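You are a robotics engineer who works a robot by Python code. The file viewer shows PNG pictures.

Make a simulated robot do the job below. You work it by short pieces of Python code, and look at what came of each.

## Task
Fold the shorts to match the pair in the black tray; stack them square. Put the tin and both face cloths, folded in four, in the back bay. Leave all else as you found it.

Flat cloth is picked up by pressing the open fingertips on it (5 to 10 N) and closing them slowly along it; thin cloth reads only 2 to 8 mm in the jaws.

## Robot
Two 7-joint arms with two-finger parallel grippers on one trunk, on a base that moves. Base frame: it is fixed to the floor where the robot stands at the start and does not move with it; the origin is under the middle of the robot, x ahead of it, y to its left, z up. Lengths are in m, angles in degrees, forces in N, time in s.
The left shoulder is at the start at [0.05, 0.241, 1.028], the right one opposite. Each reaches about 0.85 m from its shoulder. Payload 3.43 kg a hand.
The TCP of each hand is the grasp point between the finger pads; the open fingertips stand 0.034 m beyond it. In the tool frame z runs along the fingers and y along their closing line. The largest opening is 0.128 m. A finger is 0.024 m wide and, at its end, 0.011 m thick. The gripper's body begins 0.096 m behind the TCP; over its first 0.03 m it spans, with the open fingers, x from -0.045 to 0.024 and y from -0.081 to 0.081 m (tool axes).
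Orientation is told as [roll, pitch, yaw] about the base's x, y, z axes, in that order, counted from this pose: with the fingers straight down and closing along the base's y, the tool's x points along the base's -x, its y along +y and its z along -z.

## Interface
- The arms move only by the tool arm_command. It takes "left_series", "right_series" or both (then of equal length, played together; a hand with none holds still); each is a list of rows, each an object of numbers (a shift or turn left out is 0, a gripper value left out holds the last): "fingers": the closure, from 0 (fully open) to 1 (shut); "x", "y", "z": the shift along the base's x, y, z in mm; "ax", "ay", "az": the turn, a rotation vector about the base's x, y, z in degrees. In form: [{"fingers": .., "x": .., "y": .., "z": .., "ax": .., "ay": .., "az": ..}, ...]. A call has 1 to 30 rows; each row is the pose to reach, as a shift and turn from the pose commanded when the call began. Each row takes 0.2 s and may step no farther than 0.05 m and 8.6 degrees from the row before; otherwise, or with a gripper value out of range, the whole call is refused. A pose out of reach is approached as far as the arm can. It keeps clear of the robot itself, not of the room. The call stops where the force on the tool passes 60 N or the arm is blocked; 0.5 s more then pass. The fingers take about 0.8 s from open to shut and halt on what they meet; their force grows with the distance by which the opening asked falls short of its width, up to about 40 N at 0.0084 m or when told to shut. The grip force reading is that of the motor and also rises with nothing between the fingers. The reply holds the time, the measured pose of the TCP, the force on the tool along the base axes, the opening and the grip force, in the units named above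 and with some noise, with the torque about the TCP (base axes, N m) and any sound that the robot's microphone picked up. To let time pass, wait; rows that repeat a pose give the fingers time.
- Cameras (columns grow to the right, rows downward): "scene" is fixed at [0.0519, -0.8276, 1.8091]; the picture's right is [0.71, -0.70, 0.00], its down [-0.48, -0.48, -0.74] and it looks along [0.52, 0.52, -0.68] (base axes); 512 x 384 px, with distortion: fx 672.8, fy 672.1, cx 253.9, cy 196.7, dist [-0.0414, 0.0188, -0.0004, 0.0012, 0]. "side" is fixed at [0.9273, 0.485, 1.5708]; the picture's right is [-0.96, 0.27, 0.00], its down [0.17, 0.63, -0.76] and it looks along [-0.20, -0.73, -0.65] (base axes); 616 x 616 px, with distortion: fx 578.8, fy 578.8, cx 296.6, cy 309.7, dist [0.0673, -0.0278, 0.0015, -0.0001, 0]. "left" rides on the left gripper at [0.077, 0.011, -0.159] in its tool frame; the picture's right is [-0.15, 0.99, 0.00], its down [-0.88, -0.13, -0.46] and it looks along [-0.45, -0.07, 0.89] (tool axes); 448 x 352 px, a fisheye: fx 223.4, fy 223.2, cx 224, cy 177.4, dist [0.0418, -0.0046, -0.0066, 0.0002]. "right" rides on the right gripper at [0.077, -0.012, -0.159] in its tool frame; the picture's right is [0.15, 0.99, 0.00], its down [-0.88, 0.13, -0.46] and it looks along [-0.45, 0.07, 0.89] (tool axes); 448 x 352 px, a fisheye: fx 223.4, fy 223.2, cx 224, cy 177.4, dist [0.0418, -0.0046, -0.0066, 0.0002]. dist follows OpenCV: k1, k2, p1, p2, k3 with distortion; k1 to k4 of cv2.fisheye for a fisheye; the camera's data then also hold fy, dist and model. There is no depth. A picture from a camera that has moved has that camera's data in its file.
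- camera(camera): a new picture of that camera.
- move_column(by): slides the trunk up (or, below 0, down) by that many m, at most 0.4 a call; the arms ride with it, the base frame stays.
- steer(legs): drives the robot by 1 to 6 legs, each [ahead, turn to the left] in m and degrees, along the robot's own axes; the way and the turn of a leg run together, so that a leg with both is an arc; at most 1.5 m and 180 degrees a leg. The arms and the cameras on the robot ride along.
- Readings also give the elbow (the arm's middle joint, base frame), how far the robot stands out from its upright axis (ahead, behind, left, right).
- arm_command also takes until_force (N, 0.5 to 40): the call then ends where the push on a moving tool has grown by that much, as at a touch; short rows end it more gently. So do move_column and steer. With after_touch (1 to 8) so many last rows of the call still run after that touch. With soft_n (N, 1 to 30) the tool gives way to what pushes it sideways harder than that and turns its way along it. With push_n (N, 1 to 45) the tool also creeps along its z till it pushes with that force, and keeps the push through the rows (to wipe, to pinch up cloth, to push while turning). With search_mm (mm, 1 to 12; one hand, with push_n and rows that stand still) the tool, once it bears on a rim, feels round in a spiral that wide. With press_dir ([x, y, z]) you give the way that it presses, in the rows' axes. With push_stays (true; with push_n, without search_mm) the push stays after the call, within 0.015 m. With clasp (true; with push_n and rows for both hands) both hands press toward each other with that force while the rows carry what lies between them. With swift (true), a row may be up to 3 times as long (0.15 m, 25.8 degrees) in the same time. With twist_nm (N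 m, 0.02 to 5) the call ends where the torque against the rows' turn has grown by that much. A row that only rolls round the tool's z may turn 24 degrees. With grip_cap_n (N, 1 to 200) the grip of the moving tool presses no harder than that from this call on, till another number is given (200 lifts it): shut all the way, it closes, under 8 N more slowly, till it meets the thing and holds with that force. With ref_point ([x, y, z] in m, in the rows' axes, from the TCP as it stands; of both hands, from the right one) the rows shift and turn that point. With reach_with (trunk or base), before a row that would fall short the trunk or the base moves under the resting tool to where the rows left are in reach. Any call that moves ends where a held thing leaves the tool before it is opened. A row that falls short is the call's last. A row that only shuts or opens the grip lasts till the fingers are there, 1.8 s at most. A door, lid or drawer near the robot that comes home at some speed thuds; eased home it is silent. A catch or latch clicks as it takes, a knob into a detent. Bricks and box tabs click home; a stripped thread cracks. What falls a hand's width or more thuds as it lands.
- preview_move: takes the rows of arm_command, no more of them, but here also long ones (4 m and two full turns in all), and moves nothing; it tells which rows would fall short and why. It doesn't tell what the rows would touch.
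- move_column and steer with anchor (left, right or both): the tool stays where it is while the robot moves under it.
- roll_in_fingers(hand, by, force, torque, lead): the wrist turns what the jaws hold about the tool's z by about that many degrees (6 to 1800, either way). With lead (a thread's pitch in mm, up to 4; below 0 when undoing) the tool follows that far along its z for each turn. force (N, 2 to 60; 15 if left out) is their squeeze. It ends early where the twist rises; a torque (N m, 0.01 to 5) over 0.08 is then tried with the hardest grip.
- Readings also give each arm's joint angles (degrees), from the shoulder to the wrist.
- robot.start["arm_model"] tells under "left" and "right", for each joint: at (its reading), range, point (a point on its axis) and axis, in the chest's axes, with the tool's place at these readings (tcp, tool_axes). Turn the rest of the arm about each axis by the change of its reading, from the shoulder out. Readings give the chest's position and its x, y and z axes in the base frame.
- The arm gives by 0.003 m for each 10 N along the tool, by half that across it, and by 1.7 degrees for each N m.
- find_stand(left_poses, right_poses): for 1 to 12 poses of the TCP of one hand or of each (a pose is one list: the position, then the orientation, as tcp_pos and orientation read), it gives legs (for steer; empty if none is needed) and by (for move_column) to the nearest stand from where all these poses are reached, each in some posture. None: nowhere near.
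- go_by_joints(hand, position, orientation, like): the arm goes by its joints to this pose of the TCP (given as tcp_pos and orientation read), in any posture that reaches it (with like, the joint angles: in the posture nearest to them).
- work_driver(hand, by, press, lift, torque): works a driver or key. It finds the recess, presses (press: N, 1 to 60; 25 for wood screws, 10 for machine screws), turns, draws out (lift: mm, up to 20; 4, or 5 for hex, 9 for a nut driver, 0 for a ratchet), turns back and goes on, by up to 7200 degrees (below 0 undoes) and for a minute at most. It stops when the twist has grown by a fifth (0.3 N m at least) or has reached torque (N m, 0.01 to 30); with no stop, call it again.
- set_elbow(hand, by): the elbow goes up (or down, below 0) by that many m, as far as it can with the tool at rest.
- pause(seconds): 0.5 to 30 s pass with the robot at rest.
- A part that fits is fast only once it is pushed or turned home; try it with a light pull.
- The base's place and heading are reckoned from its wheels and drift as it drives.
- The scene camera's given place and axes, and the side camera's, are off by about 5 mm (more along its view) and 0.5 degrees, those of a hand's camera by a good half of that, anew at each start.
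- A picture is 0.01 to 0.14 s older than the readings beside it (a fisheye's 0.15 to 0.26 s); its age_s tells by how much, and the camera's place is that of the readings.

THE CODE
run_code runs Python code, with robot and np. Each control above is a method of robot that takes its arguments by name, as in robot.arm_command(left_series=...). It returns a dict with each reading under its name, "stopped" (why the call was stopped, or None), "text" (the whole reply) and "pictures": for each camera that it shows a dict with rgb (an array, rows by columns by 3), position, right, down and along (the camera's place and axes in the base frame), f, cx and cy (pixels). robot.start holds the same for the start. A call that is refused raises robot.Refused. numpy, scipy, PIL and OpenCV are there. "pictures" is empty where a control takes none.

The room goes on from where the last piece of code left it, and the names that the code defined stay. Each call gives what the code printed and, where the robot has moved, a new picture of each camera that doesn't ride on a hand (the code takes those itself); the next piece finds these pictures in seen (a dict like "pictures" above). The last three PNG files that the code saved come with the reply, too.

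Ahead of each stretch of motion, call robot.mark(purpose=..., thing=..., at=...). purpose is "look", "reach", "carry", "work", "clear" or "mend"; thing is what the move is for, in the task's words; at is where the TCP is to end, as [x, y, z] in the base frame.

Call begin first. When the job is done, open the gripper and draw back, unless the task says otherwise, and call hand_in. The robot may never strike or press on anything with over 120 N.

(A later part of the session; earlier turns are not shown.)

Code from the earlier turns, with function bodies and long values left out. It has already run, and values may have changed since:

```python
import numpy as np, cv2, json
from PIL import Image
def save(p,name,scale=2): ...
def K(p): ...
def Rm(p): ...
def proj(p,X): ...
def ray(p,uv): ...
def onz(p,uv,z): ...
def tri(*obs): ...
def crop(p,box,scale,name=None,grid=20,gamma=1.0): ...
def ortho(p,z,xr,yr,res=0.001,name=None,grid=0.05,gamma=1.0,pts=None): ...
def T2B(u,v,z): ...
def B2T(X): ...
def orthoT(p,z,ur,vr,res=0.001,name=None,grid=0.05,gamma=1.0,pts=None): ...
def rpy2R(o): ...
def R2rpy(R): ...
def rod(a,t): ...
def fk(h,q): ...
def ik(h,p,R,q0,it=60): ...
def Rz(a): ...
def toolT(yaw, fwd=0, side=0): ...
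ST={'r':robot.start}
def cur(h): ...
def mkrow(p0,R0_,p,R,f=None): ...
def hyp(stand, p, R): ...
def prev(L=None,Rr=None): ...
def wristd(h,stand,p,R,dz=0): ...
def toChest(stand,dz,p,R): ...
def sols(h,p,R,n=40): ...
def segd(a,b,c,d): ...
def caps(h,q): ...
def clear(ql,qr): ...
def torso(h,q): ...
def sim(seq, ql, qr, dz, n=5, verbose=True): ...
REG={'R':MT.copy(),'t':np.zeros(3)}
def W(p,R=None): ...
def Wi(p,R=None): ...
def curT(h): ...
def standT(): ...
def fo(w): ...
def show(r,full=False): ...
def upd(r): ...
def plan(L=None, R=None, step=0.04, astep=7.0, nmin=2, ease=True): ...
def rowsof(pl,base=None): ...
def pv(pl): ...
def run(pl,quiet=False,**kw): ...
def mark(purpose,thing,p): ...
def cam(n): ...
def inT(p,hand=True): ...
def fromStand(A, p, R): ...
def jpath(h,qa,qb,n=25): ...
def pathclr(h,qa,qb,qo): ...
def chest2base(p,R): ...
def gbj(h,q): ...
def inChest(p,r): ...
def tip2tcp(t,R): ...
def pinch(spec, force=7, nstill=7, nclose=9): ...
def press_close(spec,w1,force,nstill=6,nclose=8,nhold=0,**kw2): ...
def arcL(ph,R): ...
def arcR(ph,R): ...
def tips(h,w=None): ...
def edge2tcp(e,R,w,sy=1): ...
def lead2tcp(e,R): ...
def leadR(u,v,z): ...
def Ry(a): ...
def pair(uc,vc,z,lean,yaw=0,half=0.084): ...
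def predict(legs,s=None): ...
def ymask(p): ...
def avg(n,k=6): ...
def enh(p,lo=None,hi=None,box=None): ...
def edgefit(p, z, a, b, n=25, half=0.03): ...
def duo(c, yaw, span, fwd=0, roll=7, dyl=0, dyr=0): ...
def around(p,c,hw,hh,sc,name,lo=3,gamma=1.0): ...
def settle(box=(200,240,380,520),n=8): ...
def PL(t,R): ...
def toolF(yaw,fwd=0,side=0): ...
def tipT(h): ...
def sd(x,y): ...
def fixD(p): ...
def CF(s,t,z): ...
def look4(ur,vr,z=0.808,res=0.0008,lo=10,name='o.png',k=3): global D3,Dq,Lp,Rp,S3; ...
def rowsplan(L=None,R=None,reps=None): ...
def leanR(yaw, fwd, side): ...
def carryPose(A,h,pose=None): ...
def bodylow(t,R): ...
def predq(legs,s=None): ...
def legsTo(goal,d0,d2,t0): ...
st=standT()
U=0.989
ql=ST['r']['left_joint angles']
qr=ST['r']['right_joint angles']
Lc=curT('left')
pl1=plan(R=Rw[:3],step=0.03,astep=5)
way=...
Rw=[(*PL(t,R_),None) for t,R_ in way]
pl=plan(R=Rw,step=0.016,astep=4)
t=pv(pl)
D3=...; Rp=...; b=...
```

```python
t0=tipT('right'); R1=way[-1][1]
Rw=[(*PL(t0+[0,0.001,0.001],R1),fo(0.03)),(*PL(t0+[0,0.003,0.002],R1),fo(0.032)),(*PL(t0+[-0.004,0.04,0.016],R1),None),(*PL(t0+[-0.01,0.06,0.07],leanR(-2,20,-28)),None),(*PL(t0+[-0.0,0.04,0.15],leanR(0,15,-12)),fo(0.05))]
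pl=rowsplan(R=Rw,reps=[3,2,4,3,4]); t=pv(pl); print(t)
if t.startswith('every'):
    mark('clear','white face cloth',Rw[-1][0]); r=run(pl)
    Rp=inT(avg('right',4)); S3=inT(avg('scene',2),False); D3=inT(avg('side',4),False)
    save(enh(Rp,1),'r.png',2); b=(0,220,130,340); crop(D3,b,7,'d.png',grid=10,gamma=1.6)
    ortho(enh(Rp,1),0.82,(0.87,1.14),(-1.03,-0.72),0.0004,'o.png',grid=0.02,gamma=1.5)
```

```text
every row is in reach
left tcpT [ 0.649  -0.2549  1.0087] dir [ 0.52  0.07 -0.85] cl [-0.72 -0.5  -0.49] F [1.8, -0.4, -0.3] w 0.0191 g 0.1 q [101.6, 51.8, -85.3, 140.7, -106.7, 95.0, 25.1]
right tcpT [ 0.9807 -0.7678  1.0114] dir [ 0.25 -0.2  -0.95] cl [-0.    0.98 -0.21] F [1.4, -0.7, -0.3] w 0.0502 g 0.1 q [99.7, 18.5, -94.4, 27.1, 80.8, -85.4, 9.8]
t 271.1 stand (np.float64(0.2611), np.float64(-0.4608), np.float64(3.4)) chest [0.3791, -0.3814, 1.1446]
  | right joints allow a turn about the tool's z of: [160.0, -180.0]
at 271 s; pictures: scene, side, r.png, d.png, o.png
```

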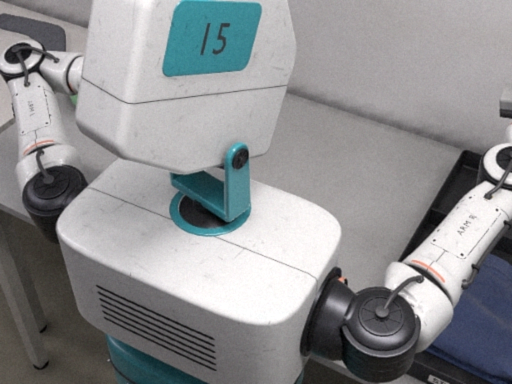

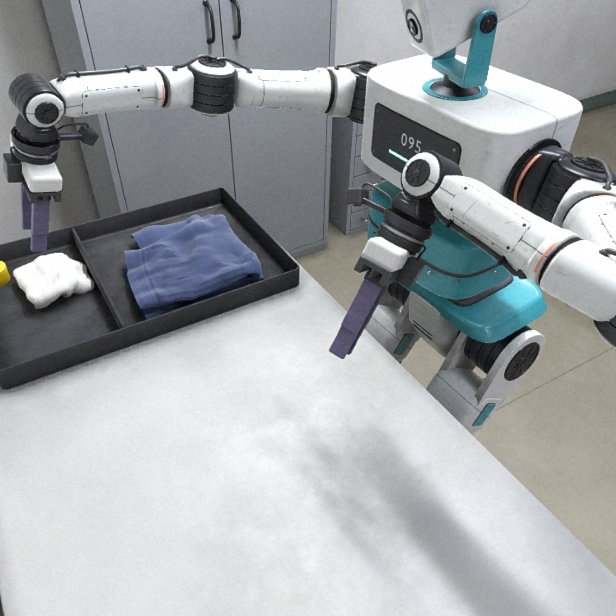

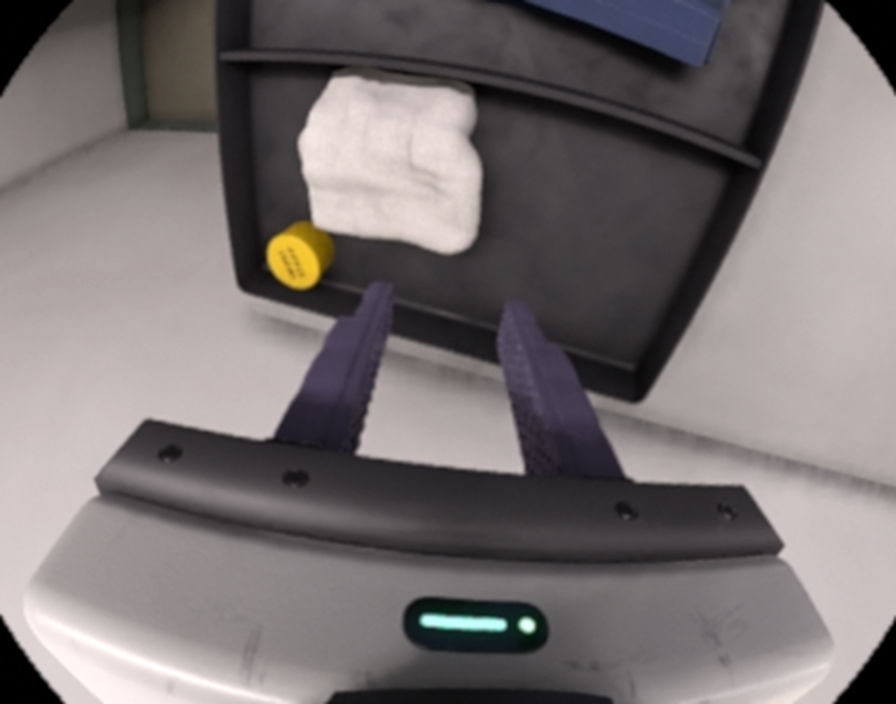

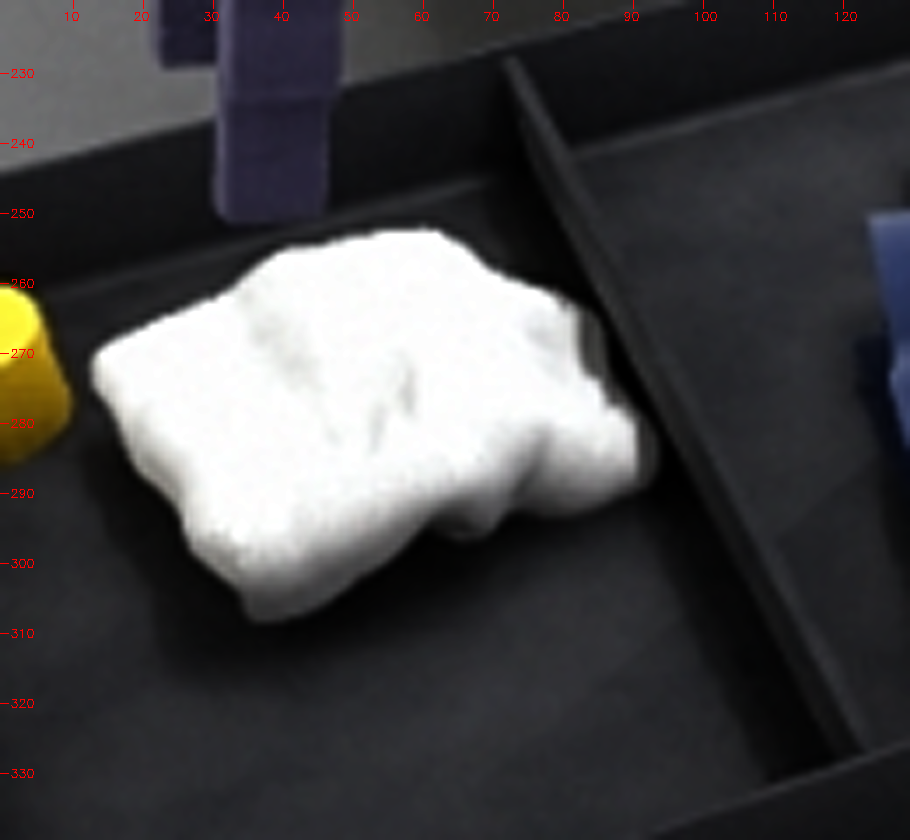

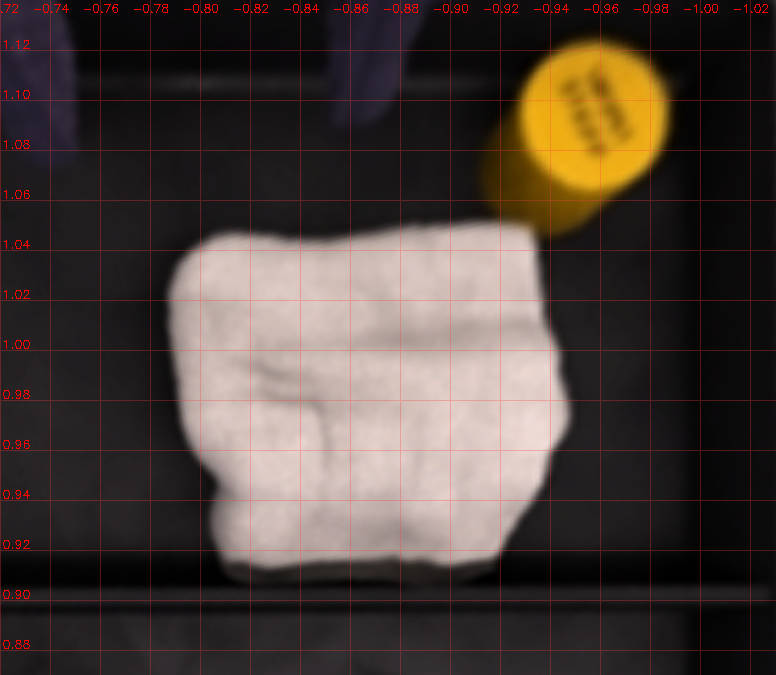

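```python
for t in tips('right'): print(proj(D3,t).round(1))
D3=inT(avg('side',12),False); Rp=inT(avg('right',12))
q=dict(D3); q['rgb']=np.clip((D3['rgb'].astype(float)-150)/105*255,0,255).astype(np.uint8)
b=(0,240,110,320); crop(q,b,9,'d.png',grid=10,gamma=2.0)
b=(135,20,255,140); crop(enh(Rp,50,box=b),b,8,'r.png',grid=10,gamma=2.5)
```

```text
[[ 42.1 246.6]]
[[ 27.5 247.9]]
[[ 34.4 228.6]]
[[ 20.  229.7]]
at 271 s; pictures: d.png, r.png
```

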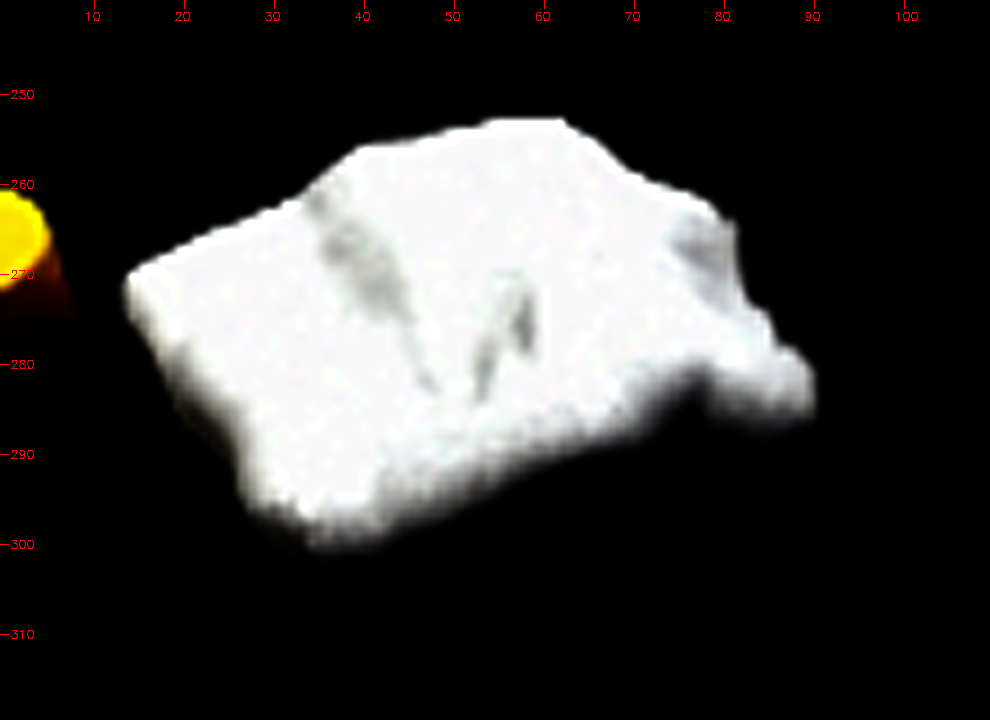

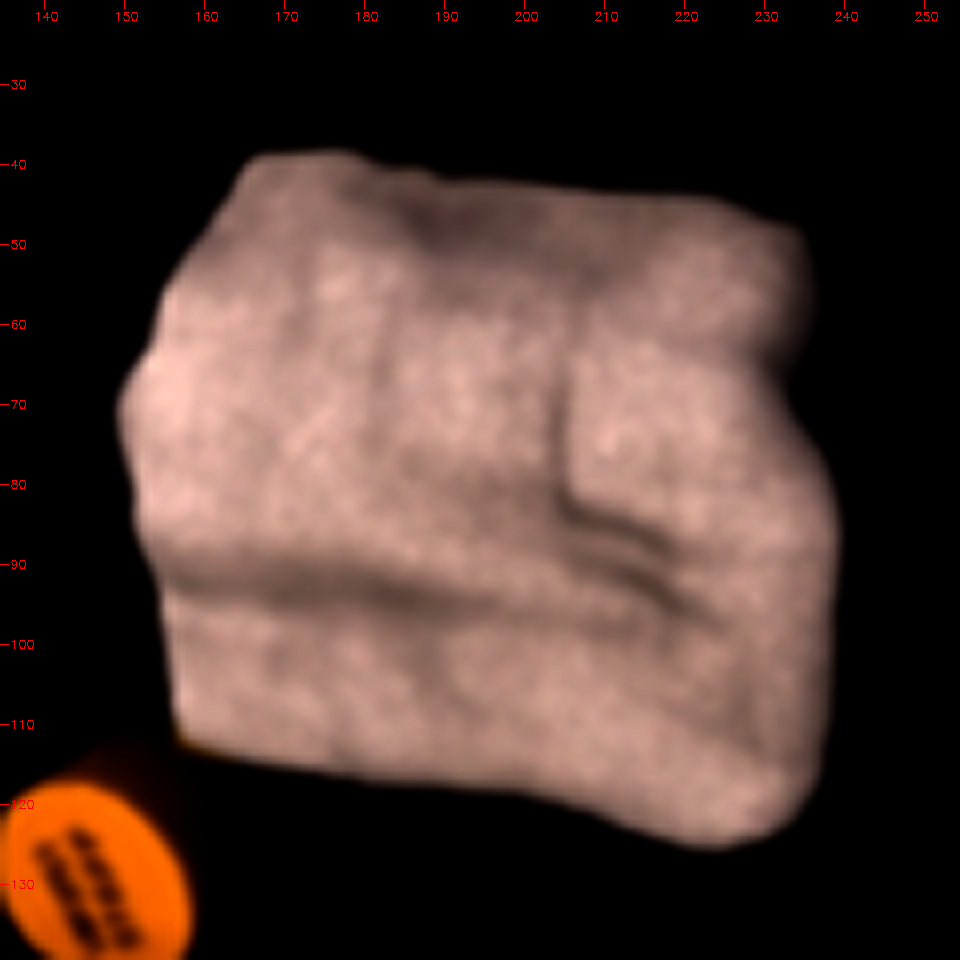

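```python
Dq=dict(D3); Dq['cx']=D3['cx']+3.5
for a,b_ in [((157,112),(13.5,270.5)),((152,85),(39,256)),((154,93),(33,262)),((149,70),(55,253)),((156,55),(62,253)),((166,39),(78,262)),((166,39),(69,258)),((205,82),(58,271)),((218,90),(58,279)),((224,122),(30,296)),((225,50),(87,280))]:
    X,e=tri((Rp,a),(Dq,b_)); print(a,b_,X.round(3),e)
```

```text
(157, 112) (13.5, 270.5) [ 1.044 -0.927  0.828] [0.0003, 0.0003]
(152, 85) (39, 256) [ 0.988 -0.926  0.846] [0.0005, 0.0005]
(154, 93) (33, 262) [ 1.004 -0.927  0.836] [0.0009, 0.0009]
(149, 70) (55, 253) [ 0.96  -0.93   0.844] [0.0043, 0.0043]
(156, 55) (62, 253) [ 0.942 -0.924  0.839] [0.0016, 0.0016]
(166, 39) (78, 262) [ 0.919 -0.924  0.807] [0.0008, 0.0008]
(166, 39) (69, 258) [ 0.926 -0.92   0.822] [0.0084, 0.0084]
(205, 82) (58, 271) [ 0.966 -0.838  0.855] [0.0013, 0.0013]
(218, 90) (58, 279) [ 0.973 -0.818  0.851] [0.0005, 0.0005]
(224, 122) (30, 296) [ 1.03  -0.806  0.838] [0.0019, 0.0019]
(225, 50) (87, 280) [ 0.921 -0.823  0.825] [0.0003, 0.0003]
at 271 s; pictures: none, as the robot has not moved
```

```python
Rq=toolT(0,22,0); c=np.array([0.978,-0.868,0])
pl=plan(R=[(*PL(c+[0,0.01,0.90],Rq),fo(0.05)),(*PL(c+[0,0,0.835],Rq),None)],step=0.03); t=pv(pl); print(t)
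if t.startswith('every'):
    mark('mend','white face cloth',tip2tcp(c+[0,0,0.82],Rq)); r=run(pl)
    r=run(plan(R=[(*PL(c+[0,0,0.815],Rq),None)],step=0.005,ease=False),until_force=7)
    Rp1=inT(cam('right')); D1=inT(cam('side'),False)
    save(enh(Rp1,1),'r.png',2); b=(0,220,130,340); crop(D1,b,7,'d.png',grid=10,gamma=1.6); print(tipT('right'))
```

```text
every row is in reach
left tcpT [ 0.6488 -0.255   1.009 ] dir [ 0.52  0.07 -0.85] cl [-0.72 -0.5  -0.49] F [1.7, -0.5, -1.0] w 0.0191 g 0.1 q [101.7, 51.8, -85.1, 140.6, -106.4, 95.1, 25.0]
right tcpT [ 0.9656 -0.8683  0.8673] dir [ 0.38 -0.   -0.93] cl [ 0.  1. -0.] F [0.5, -0.2, 2.9] w 0.05 g 0.1 q [84.6, 42.2, -91.8, 44.7, 88.5, -61.3, 6.6]
t 273.0 stand (np.float64(0.2611), np.float64(-0.4608), np.float64(3.4)) chest [0.3788, -0.3816, 1.1433]
  | right joints allow a turn about the tool's z of: [160.0, -180.0]
STOPPED: stopped in row 5 (right hand): the force on the tool changed by as much as was asked; the commanded pose now lies on the row's line, as far along as the tool got
left tcpT [ 0.6484 -0.2547  1.0089] dir [ 0.52  0.07 -0.85] cl [-0.72 -0.5  -0.49] F [1.6, -0.2, -1.0] w 0.0191 g 0.1 q [101.7, 51.8, -85.2, 140.6, -106.4, 95.1, 25.0]
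right tcpT [ 0.9659 -0.8683  0.8613] dir [ 0.38  0.   -0.92] cl [-0.  1.  0.] F [0.7, -1.2, 5.8] w 0.0499 g 0.1 q [83.7, 42.1, -91.2, 44.6, 88.1, -60.5, 6.5]
t 274.5 stand (np.float64(0.2611), np.float64(-0.4608), np.float64(3.4)) chest [0.3783, -0.3814, 1.1433]
  | right joints allow a turn about the tool's z of: [160.0, -170.0]
  | stopped in row 5 (right hand): the force on the tool changed by as much as was asked; the commanded pose now lies on the row's line, as far along as the tool got
[ 0.97893855 -0.86829393  0.8298881 ]
at 274 s; pictures: scene, side, r.png, d.png
```

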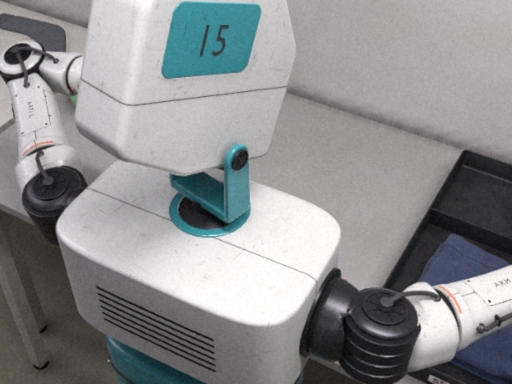

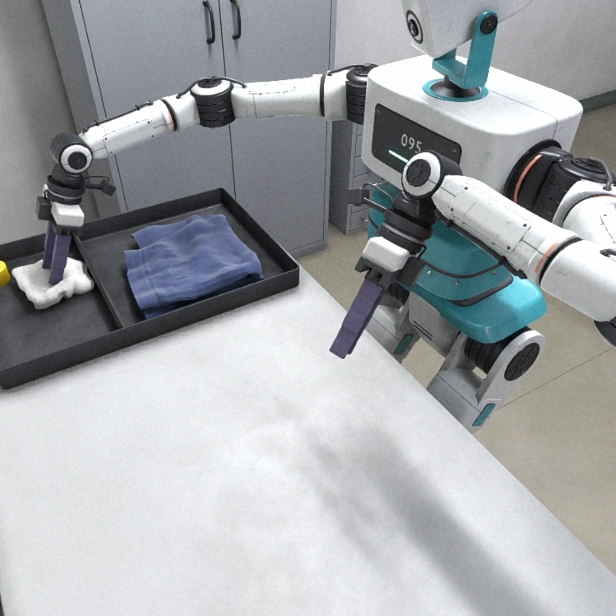

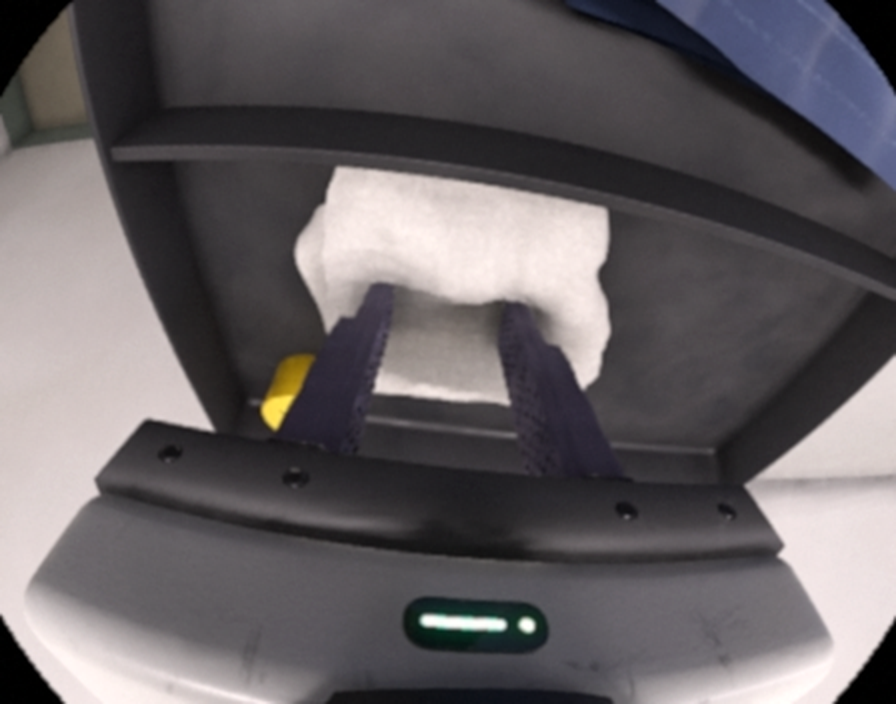

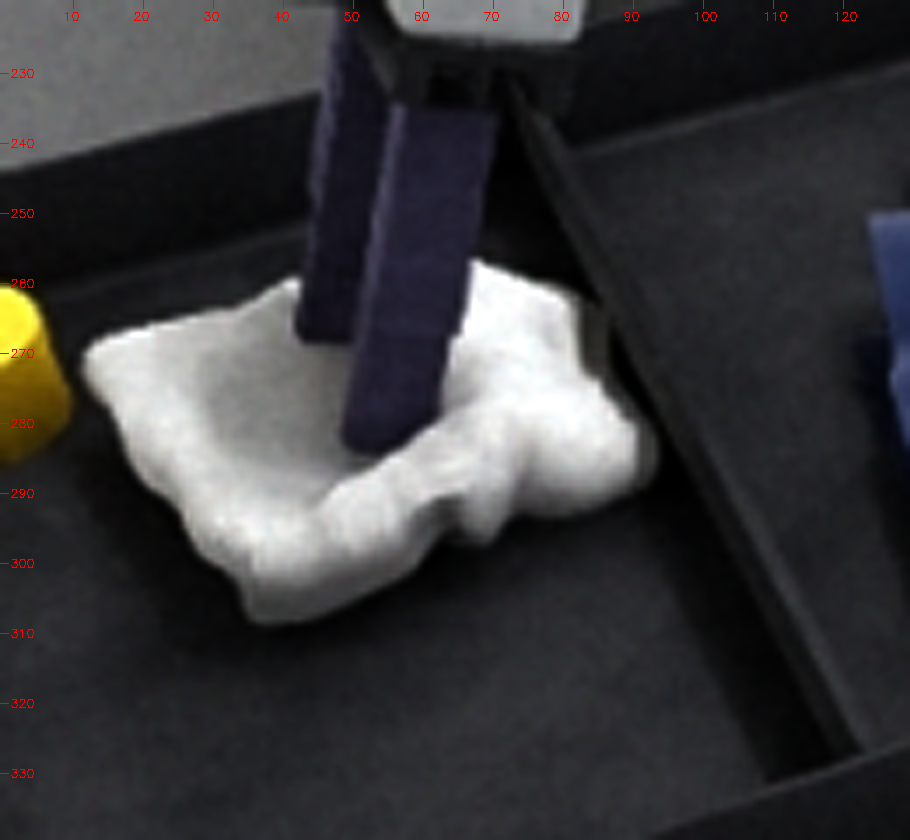

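```python
t0=tipT('right')
Rw=[(*PL(t0+[0,0,0.035],Rq),None),(*PL([0.98,-0.83,0.89],leanR(-1,22,-14)),None),(*PL([0.985,-0.775,0.89],leanR(-3,22,-33)),fo(0.056))]
pl=plan(R=Rw,step=0.025,astep=6); t=pv(pl); print(t)
if t.startswith('every'):
    mark('mend','white face cloth',Rw[-1][0]); r=run(pl)
    Rp=inT(avg('right',5)); D3=inT(avg('side',4),False); Dq=dict(D3); Dq['cx']=D3['cx']+3.5
    save(enh(Rp,1),'r.png',2.4); b=(0,220,130,340); crop(D3,b,7,'d.png',grid=10,gamma=1.6)
    ortho(enh(Rp,1),0.822,(0.87,1.14),(-1.03,-0.72),0.0004,'o.png',grid=0.02,gamma=1.5)
```

```text
every row is in reach
left tcpT [ 0.6489 -0.2552  1.009 ] dir [ 0.52  0.07 -0.85] cl [-0.72 -0.5  -0.49] F [2.2, 0.2, -0.9] w 0.0191 g 0.0 q [102.0, 51.7, -84.9, 140.5, -105.9, 95.3, 24.9]
right tcpT [ 0.9722 -0.7573  0.9143] dir [ 0.35 -0.53 -0.78] cl [ 0.05  0.84 -0.55] F [2.5, -0.1, 1.6] w 0.0552 g 0.0 q [93.1, 19.8, -108.4, 49.5, 64.0, -80.0, 35.2]
t 276.7 stand (np.float64(0.261), np.float64(-0.4609), np.float64(3.4)) chest [0.379, -0.3817, 1.1409]
  | right joints allow a turn about the tool's z of: [140.0, -210.0]
at 277 s; pictures: scene, side, r.png, d.png, o.png
```

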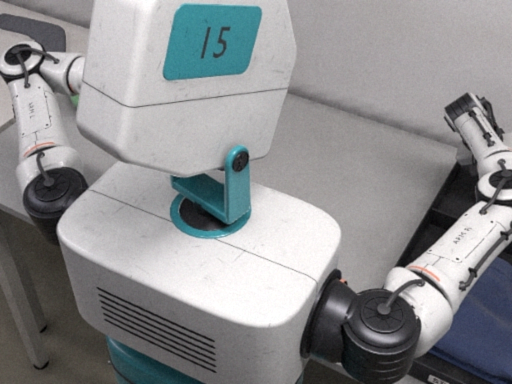

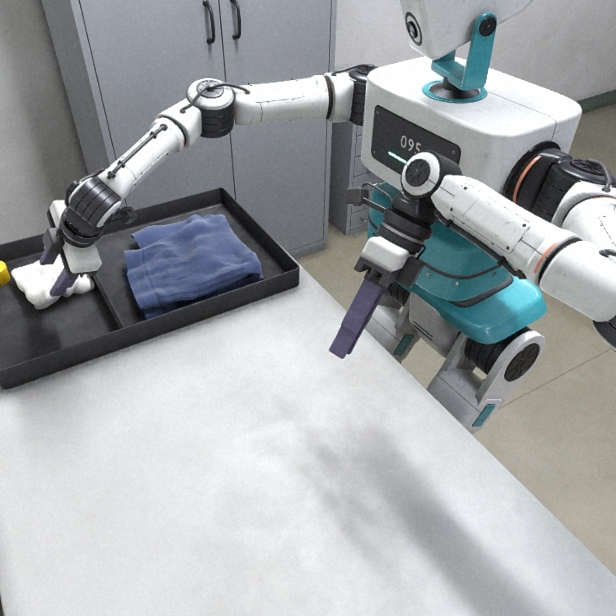

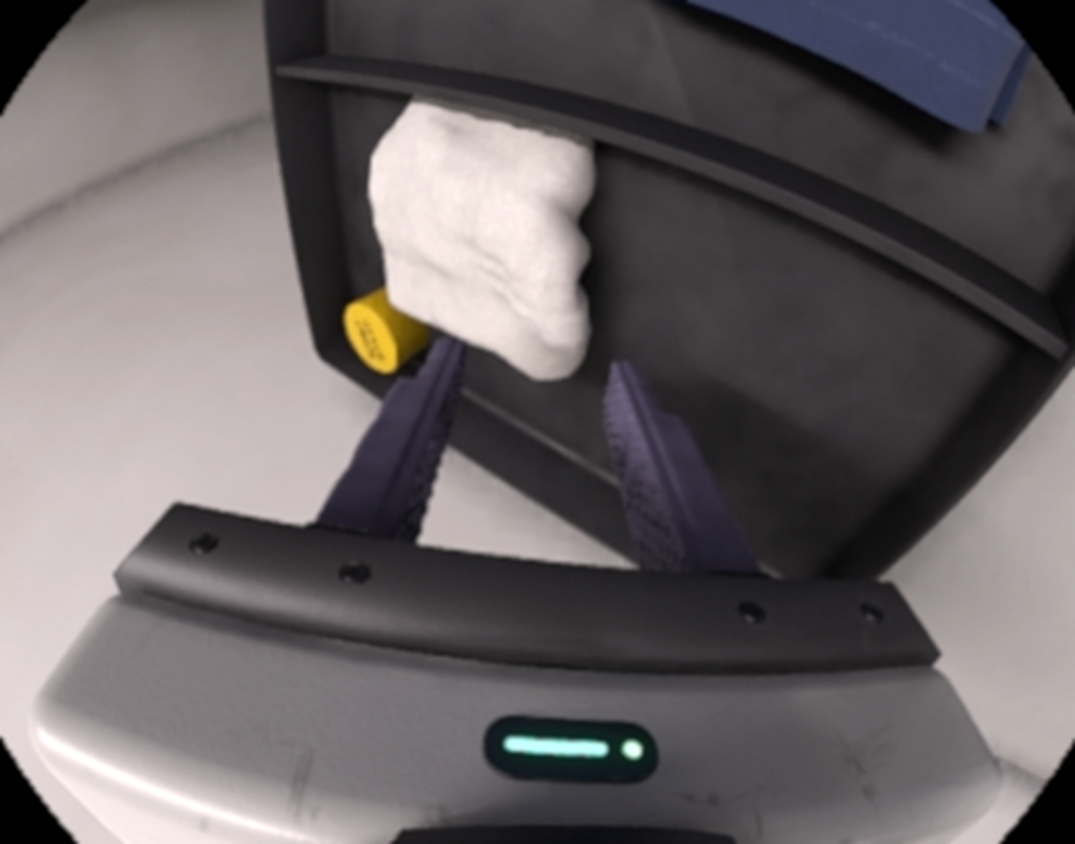

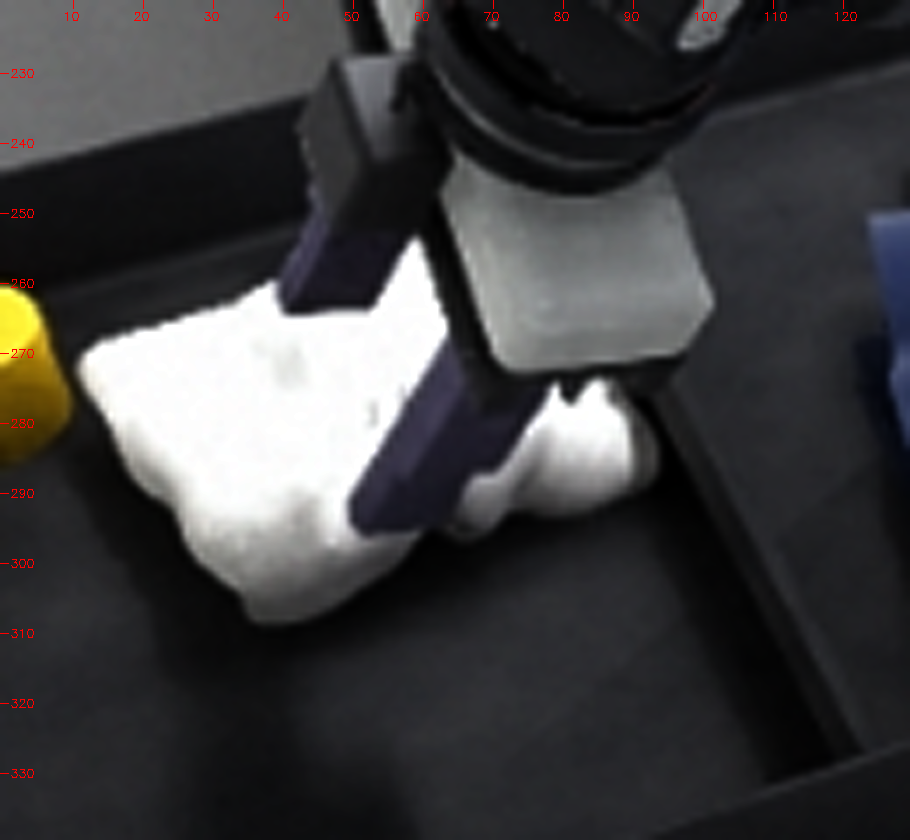

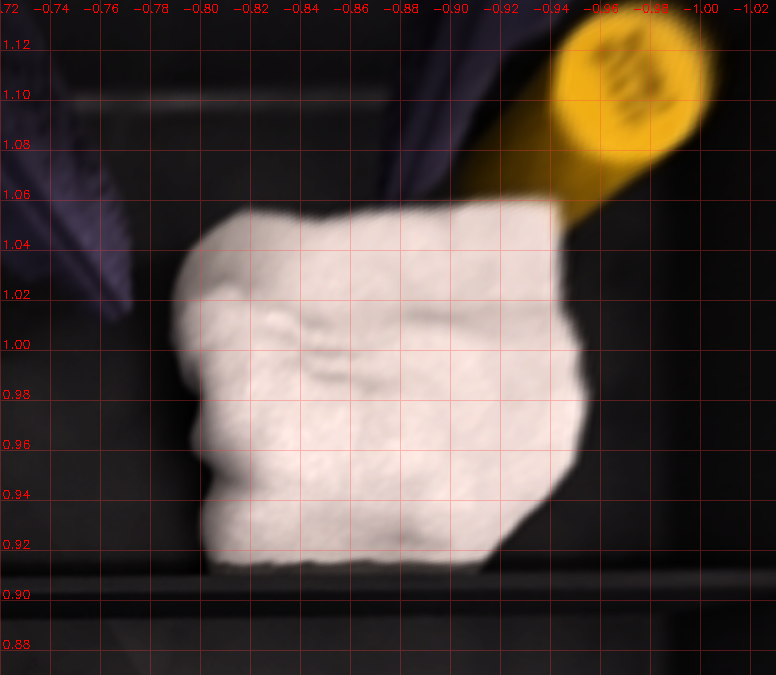

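```python
RS=leanR(-3,22,-40); ya_=RS[:,1]
def fromLow(pt,w): return (*PL(np.asarray(pt,float)-ya_*w/2,RS),fo(w) if w>0.0101 else 1.0)
Rw=[fromLow([0.992,-0.775,0.835],0.052),fromLow([0.995,-0.785,0.8175],0.052),fromLow([0.995,-0.798,0.817],0.052)]
Rw+=[fromLow([0.995,-0.803,0.817],0.038),fromLow([0.995,-0.808,0.817],0.024),(*fromLow([0.995,-0.811,0.818],0.011)[:2],fo(0.008)),(*fromLow([0.995,-0.811,0.818],0.011)[:2],1.0)]
print(bodylow(Rw[2][0]+0.034*RS[:,2],RS),bodylow(Rw[-1][0]+0.034*RS[:,2],RS))
pl=rowsplan(R=Rw,reps=[3,2,2,3,3,3,3]); t=pv(pl); print(t)
if t.startswith('every'):
    mark('mend','white face cloth',Rw[-1][0]); r=run(pl)
    Rp=inT(avg('right',3)); D3=inT(avg('side',3),False)
    save(enh(Rp,1),'r.png',2.4); b=(0,220,130,340); crop(D3,b,7,'d.png',grid=10,gamma=1.6)
```

```text
([(np.float64(0.93), np.float64(-0.681), np.float64(0.867)), (np.float64(0.995), np.float64(-0.667), np.float64(0.887))], array([ 0.843, -0.735,  0.942])) ([(np.float64(0.931), np.float64(-0.678), np.float64(0.855)), (np.float64(0.996), np.float64(-0.665), np.float64(0.875))], array([ 0.843, -0.732,  0.93 ]))
every row is in reach
left tcpT [ 0.6488 -0.255   1.0089] dir [ 0.52  0.07 -0.85] cl [-0.72 -0.5  -0.49] F [2.0, 0.0, -0.6] w 0.0191 g 0.0 q [102.0, 51.7, -84.9, 140.5, -105.9, 95.2, 24.9]
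right tcpT [ 0.983  -0.7944  0.8455] dir [ 0.34 -0.61 -0.71] cl [ 0.04  0.77 -0.64] F [2.8, -0.8, 1.9] w 0.0099 g 40.0 q [83.7, 14.8, -110.8, 35.6, 58.1, -73.0, 32.4]
t 281.4 stand (np.float64(0.2611), np.float64(-0.4608), np.float64(3.4)) chest [0.3788, -0.3817, 1.1409]
  | right joints allow a turn about the tool's z of: [140.0, -200.0]
at 281 s; pictures: scene, side, r.png, d.png
```

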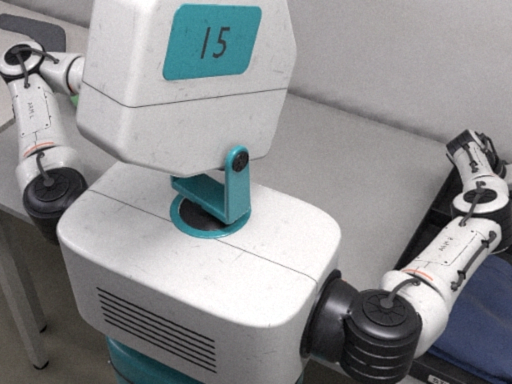

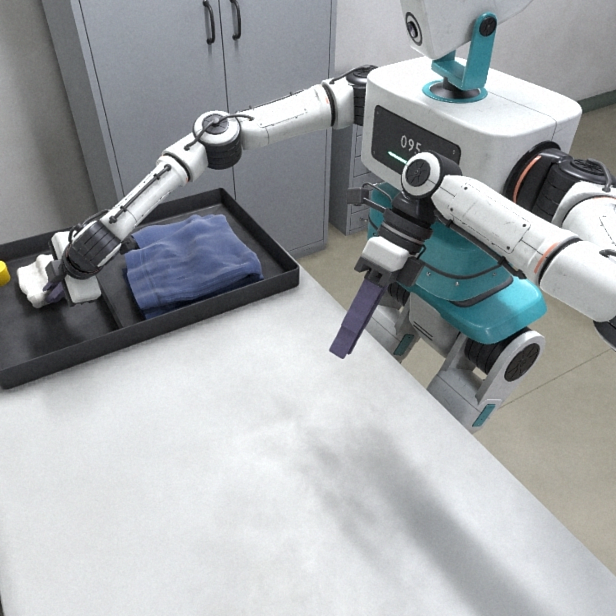

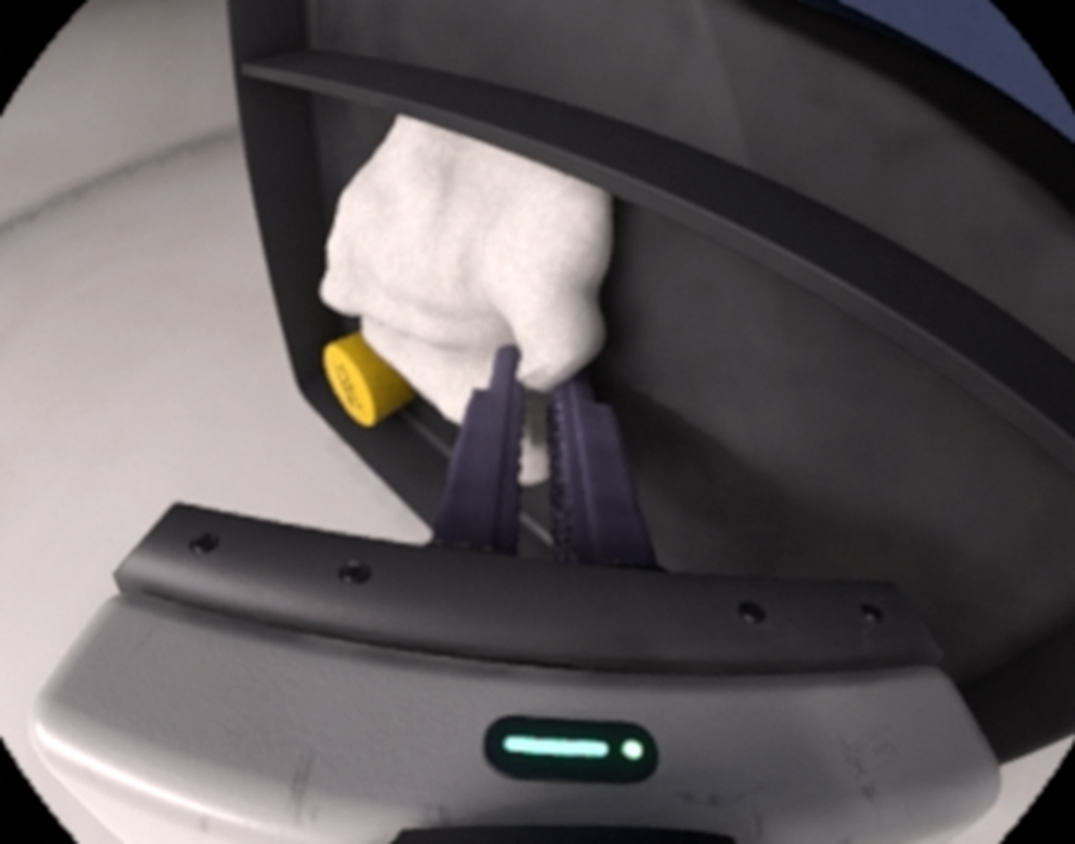

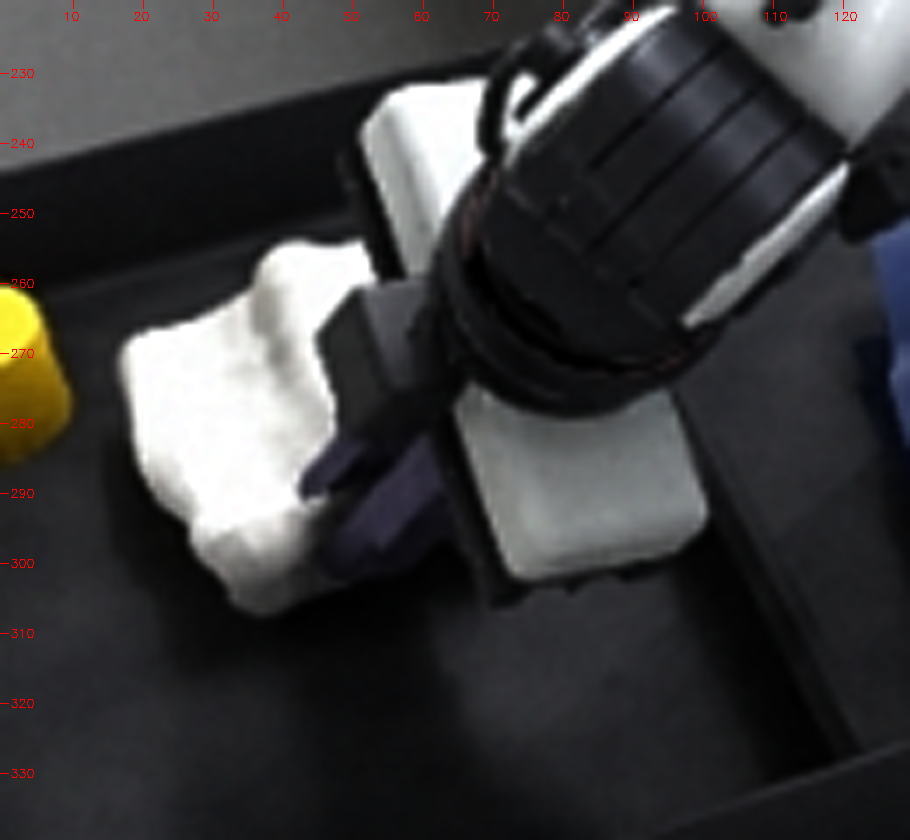

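```python
Rw=[(*PL([0.993,-0.835,0.87],leanR(-2,22,-34)),None),(*PL([0.99,-0.875,0.935],leanR(-1,23,-22)),None),(*PL([0.985,-0.90,0.995],leanR(0,24,-14)),None)]
pl=plan(R=Rw,step=0.022,astep=5); t=pv(pl); print(t)
if t.startswith('every'):
    mark('mend','white face cloth',Rw[-1][0]); r=run(pl); settle(box=(0,160,140,330),n=6)
    Rp=inT(avg('right',3)); D3=inT(avg('side',3),False); Lp=inT(avg('left',2))
    b=(160,10,330,210); crop(enh(Rp,30,box=b),b,5,'r.png',grid=10,gamma=1.5); b=(0,160,110,280); crop(D3,b,8,'d.png',grid=10,gamma=2.2)
```

```text
every row is in reach
left tcpT [ 0.6491 -0.2551  1.009 ] dir [ 0.52  0.07 -0.85] cl [-0.72 -0.5  -0.49] F [2.1, -0.4, -0.8] w 0.0191 g 0.0 q [101.6, 51.8, -85.2, 140.6, -106.5, 95.0, 25.1]
right tcpT [ 0.9716 -0.8925  1.0249] dir [ 0.4  -0.22 -0.89] cl [ 0.    0.97 -0.24] F [1.4, 0.3, -0.5] w 0.0095 g 39.1 q [102.3, 40.2, -96.8, 46.7, 78.9, -75.8, 7.8]
t 284.3 stand (np.float64(0.2611), np.float64(-0.4608), np.float64(3.4)) chest [0.3791, -0.3816, 1.1441]
  | right joints allow a turn about the tool's z of: [160.0, -180.0]
74.2 14.1 63.3 69.4 18.2 59.6
at 286 s; pictures: scene, side, r.png, d.png
```

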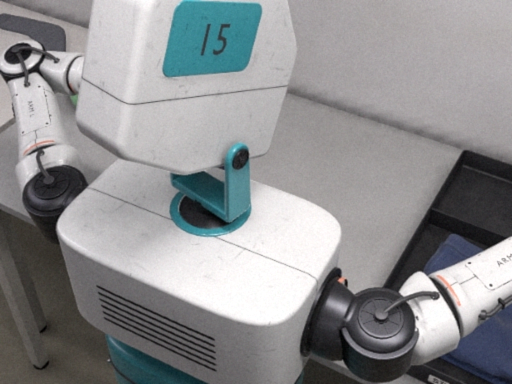

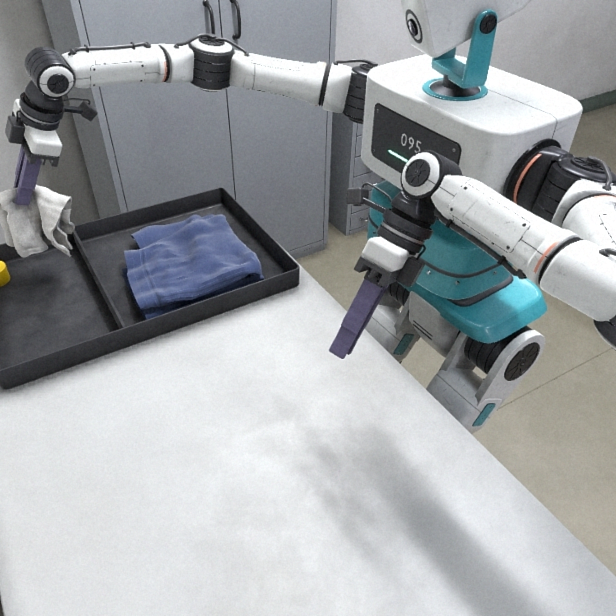

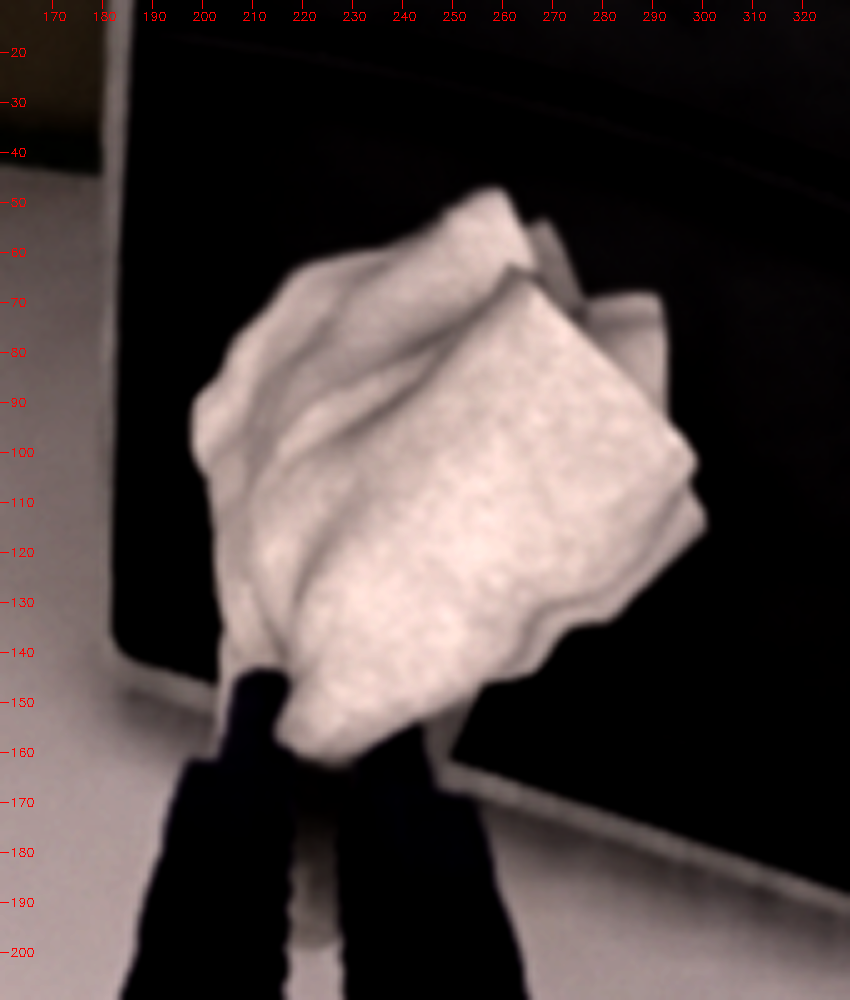

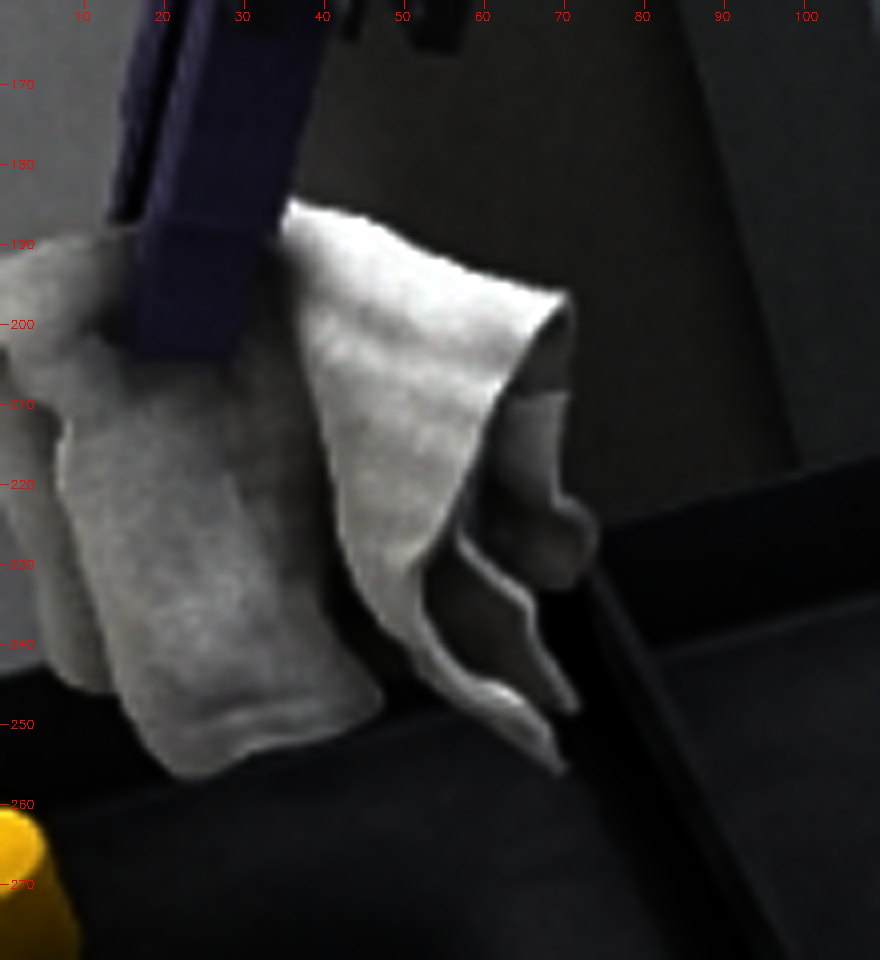

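```python
settle(box=(0,160,140,330),n=8)
ims=[];ims2=[]
for i in range(3):
    Rp=inT(cam('right')); D3=inT(cam('side'),False)
    b=(160,10,330,210); ims.append(crop(enh(Rp,30,box=b),b,3,None,grid=20,gamma=1.5)); b=(0,160,110,280); ims2.append(crop(D3,b,4.6,None,grid=20,gamma=2.2))
Image.fromarray(np.hstack(ims)).save('r.png'); Image.fromarray(np.hstack(ims2)).save('d.png')
```

```text
3.4
at 286 s; pictures: r.png, d.png
```

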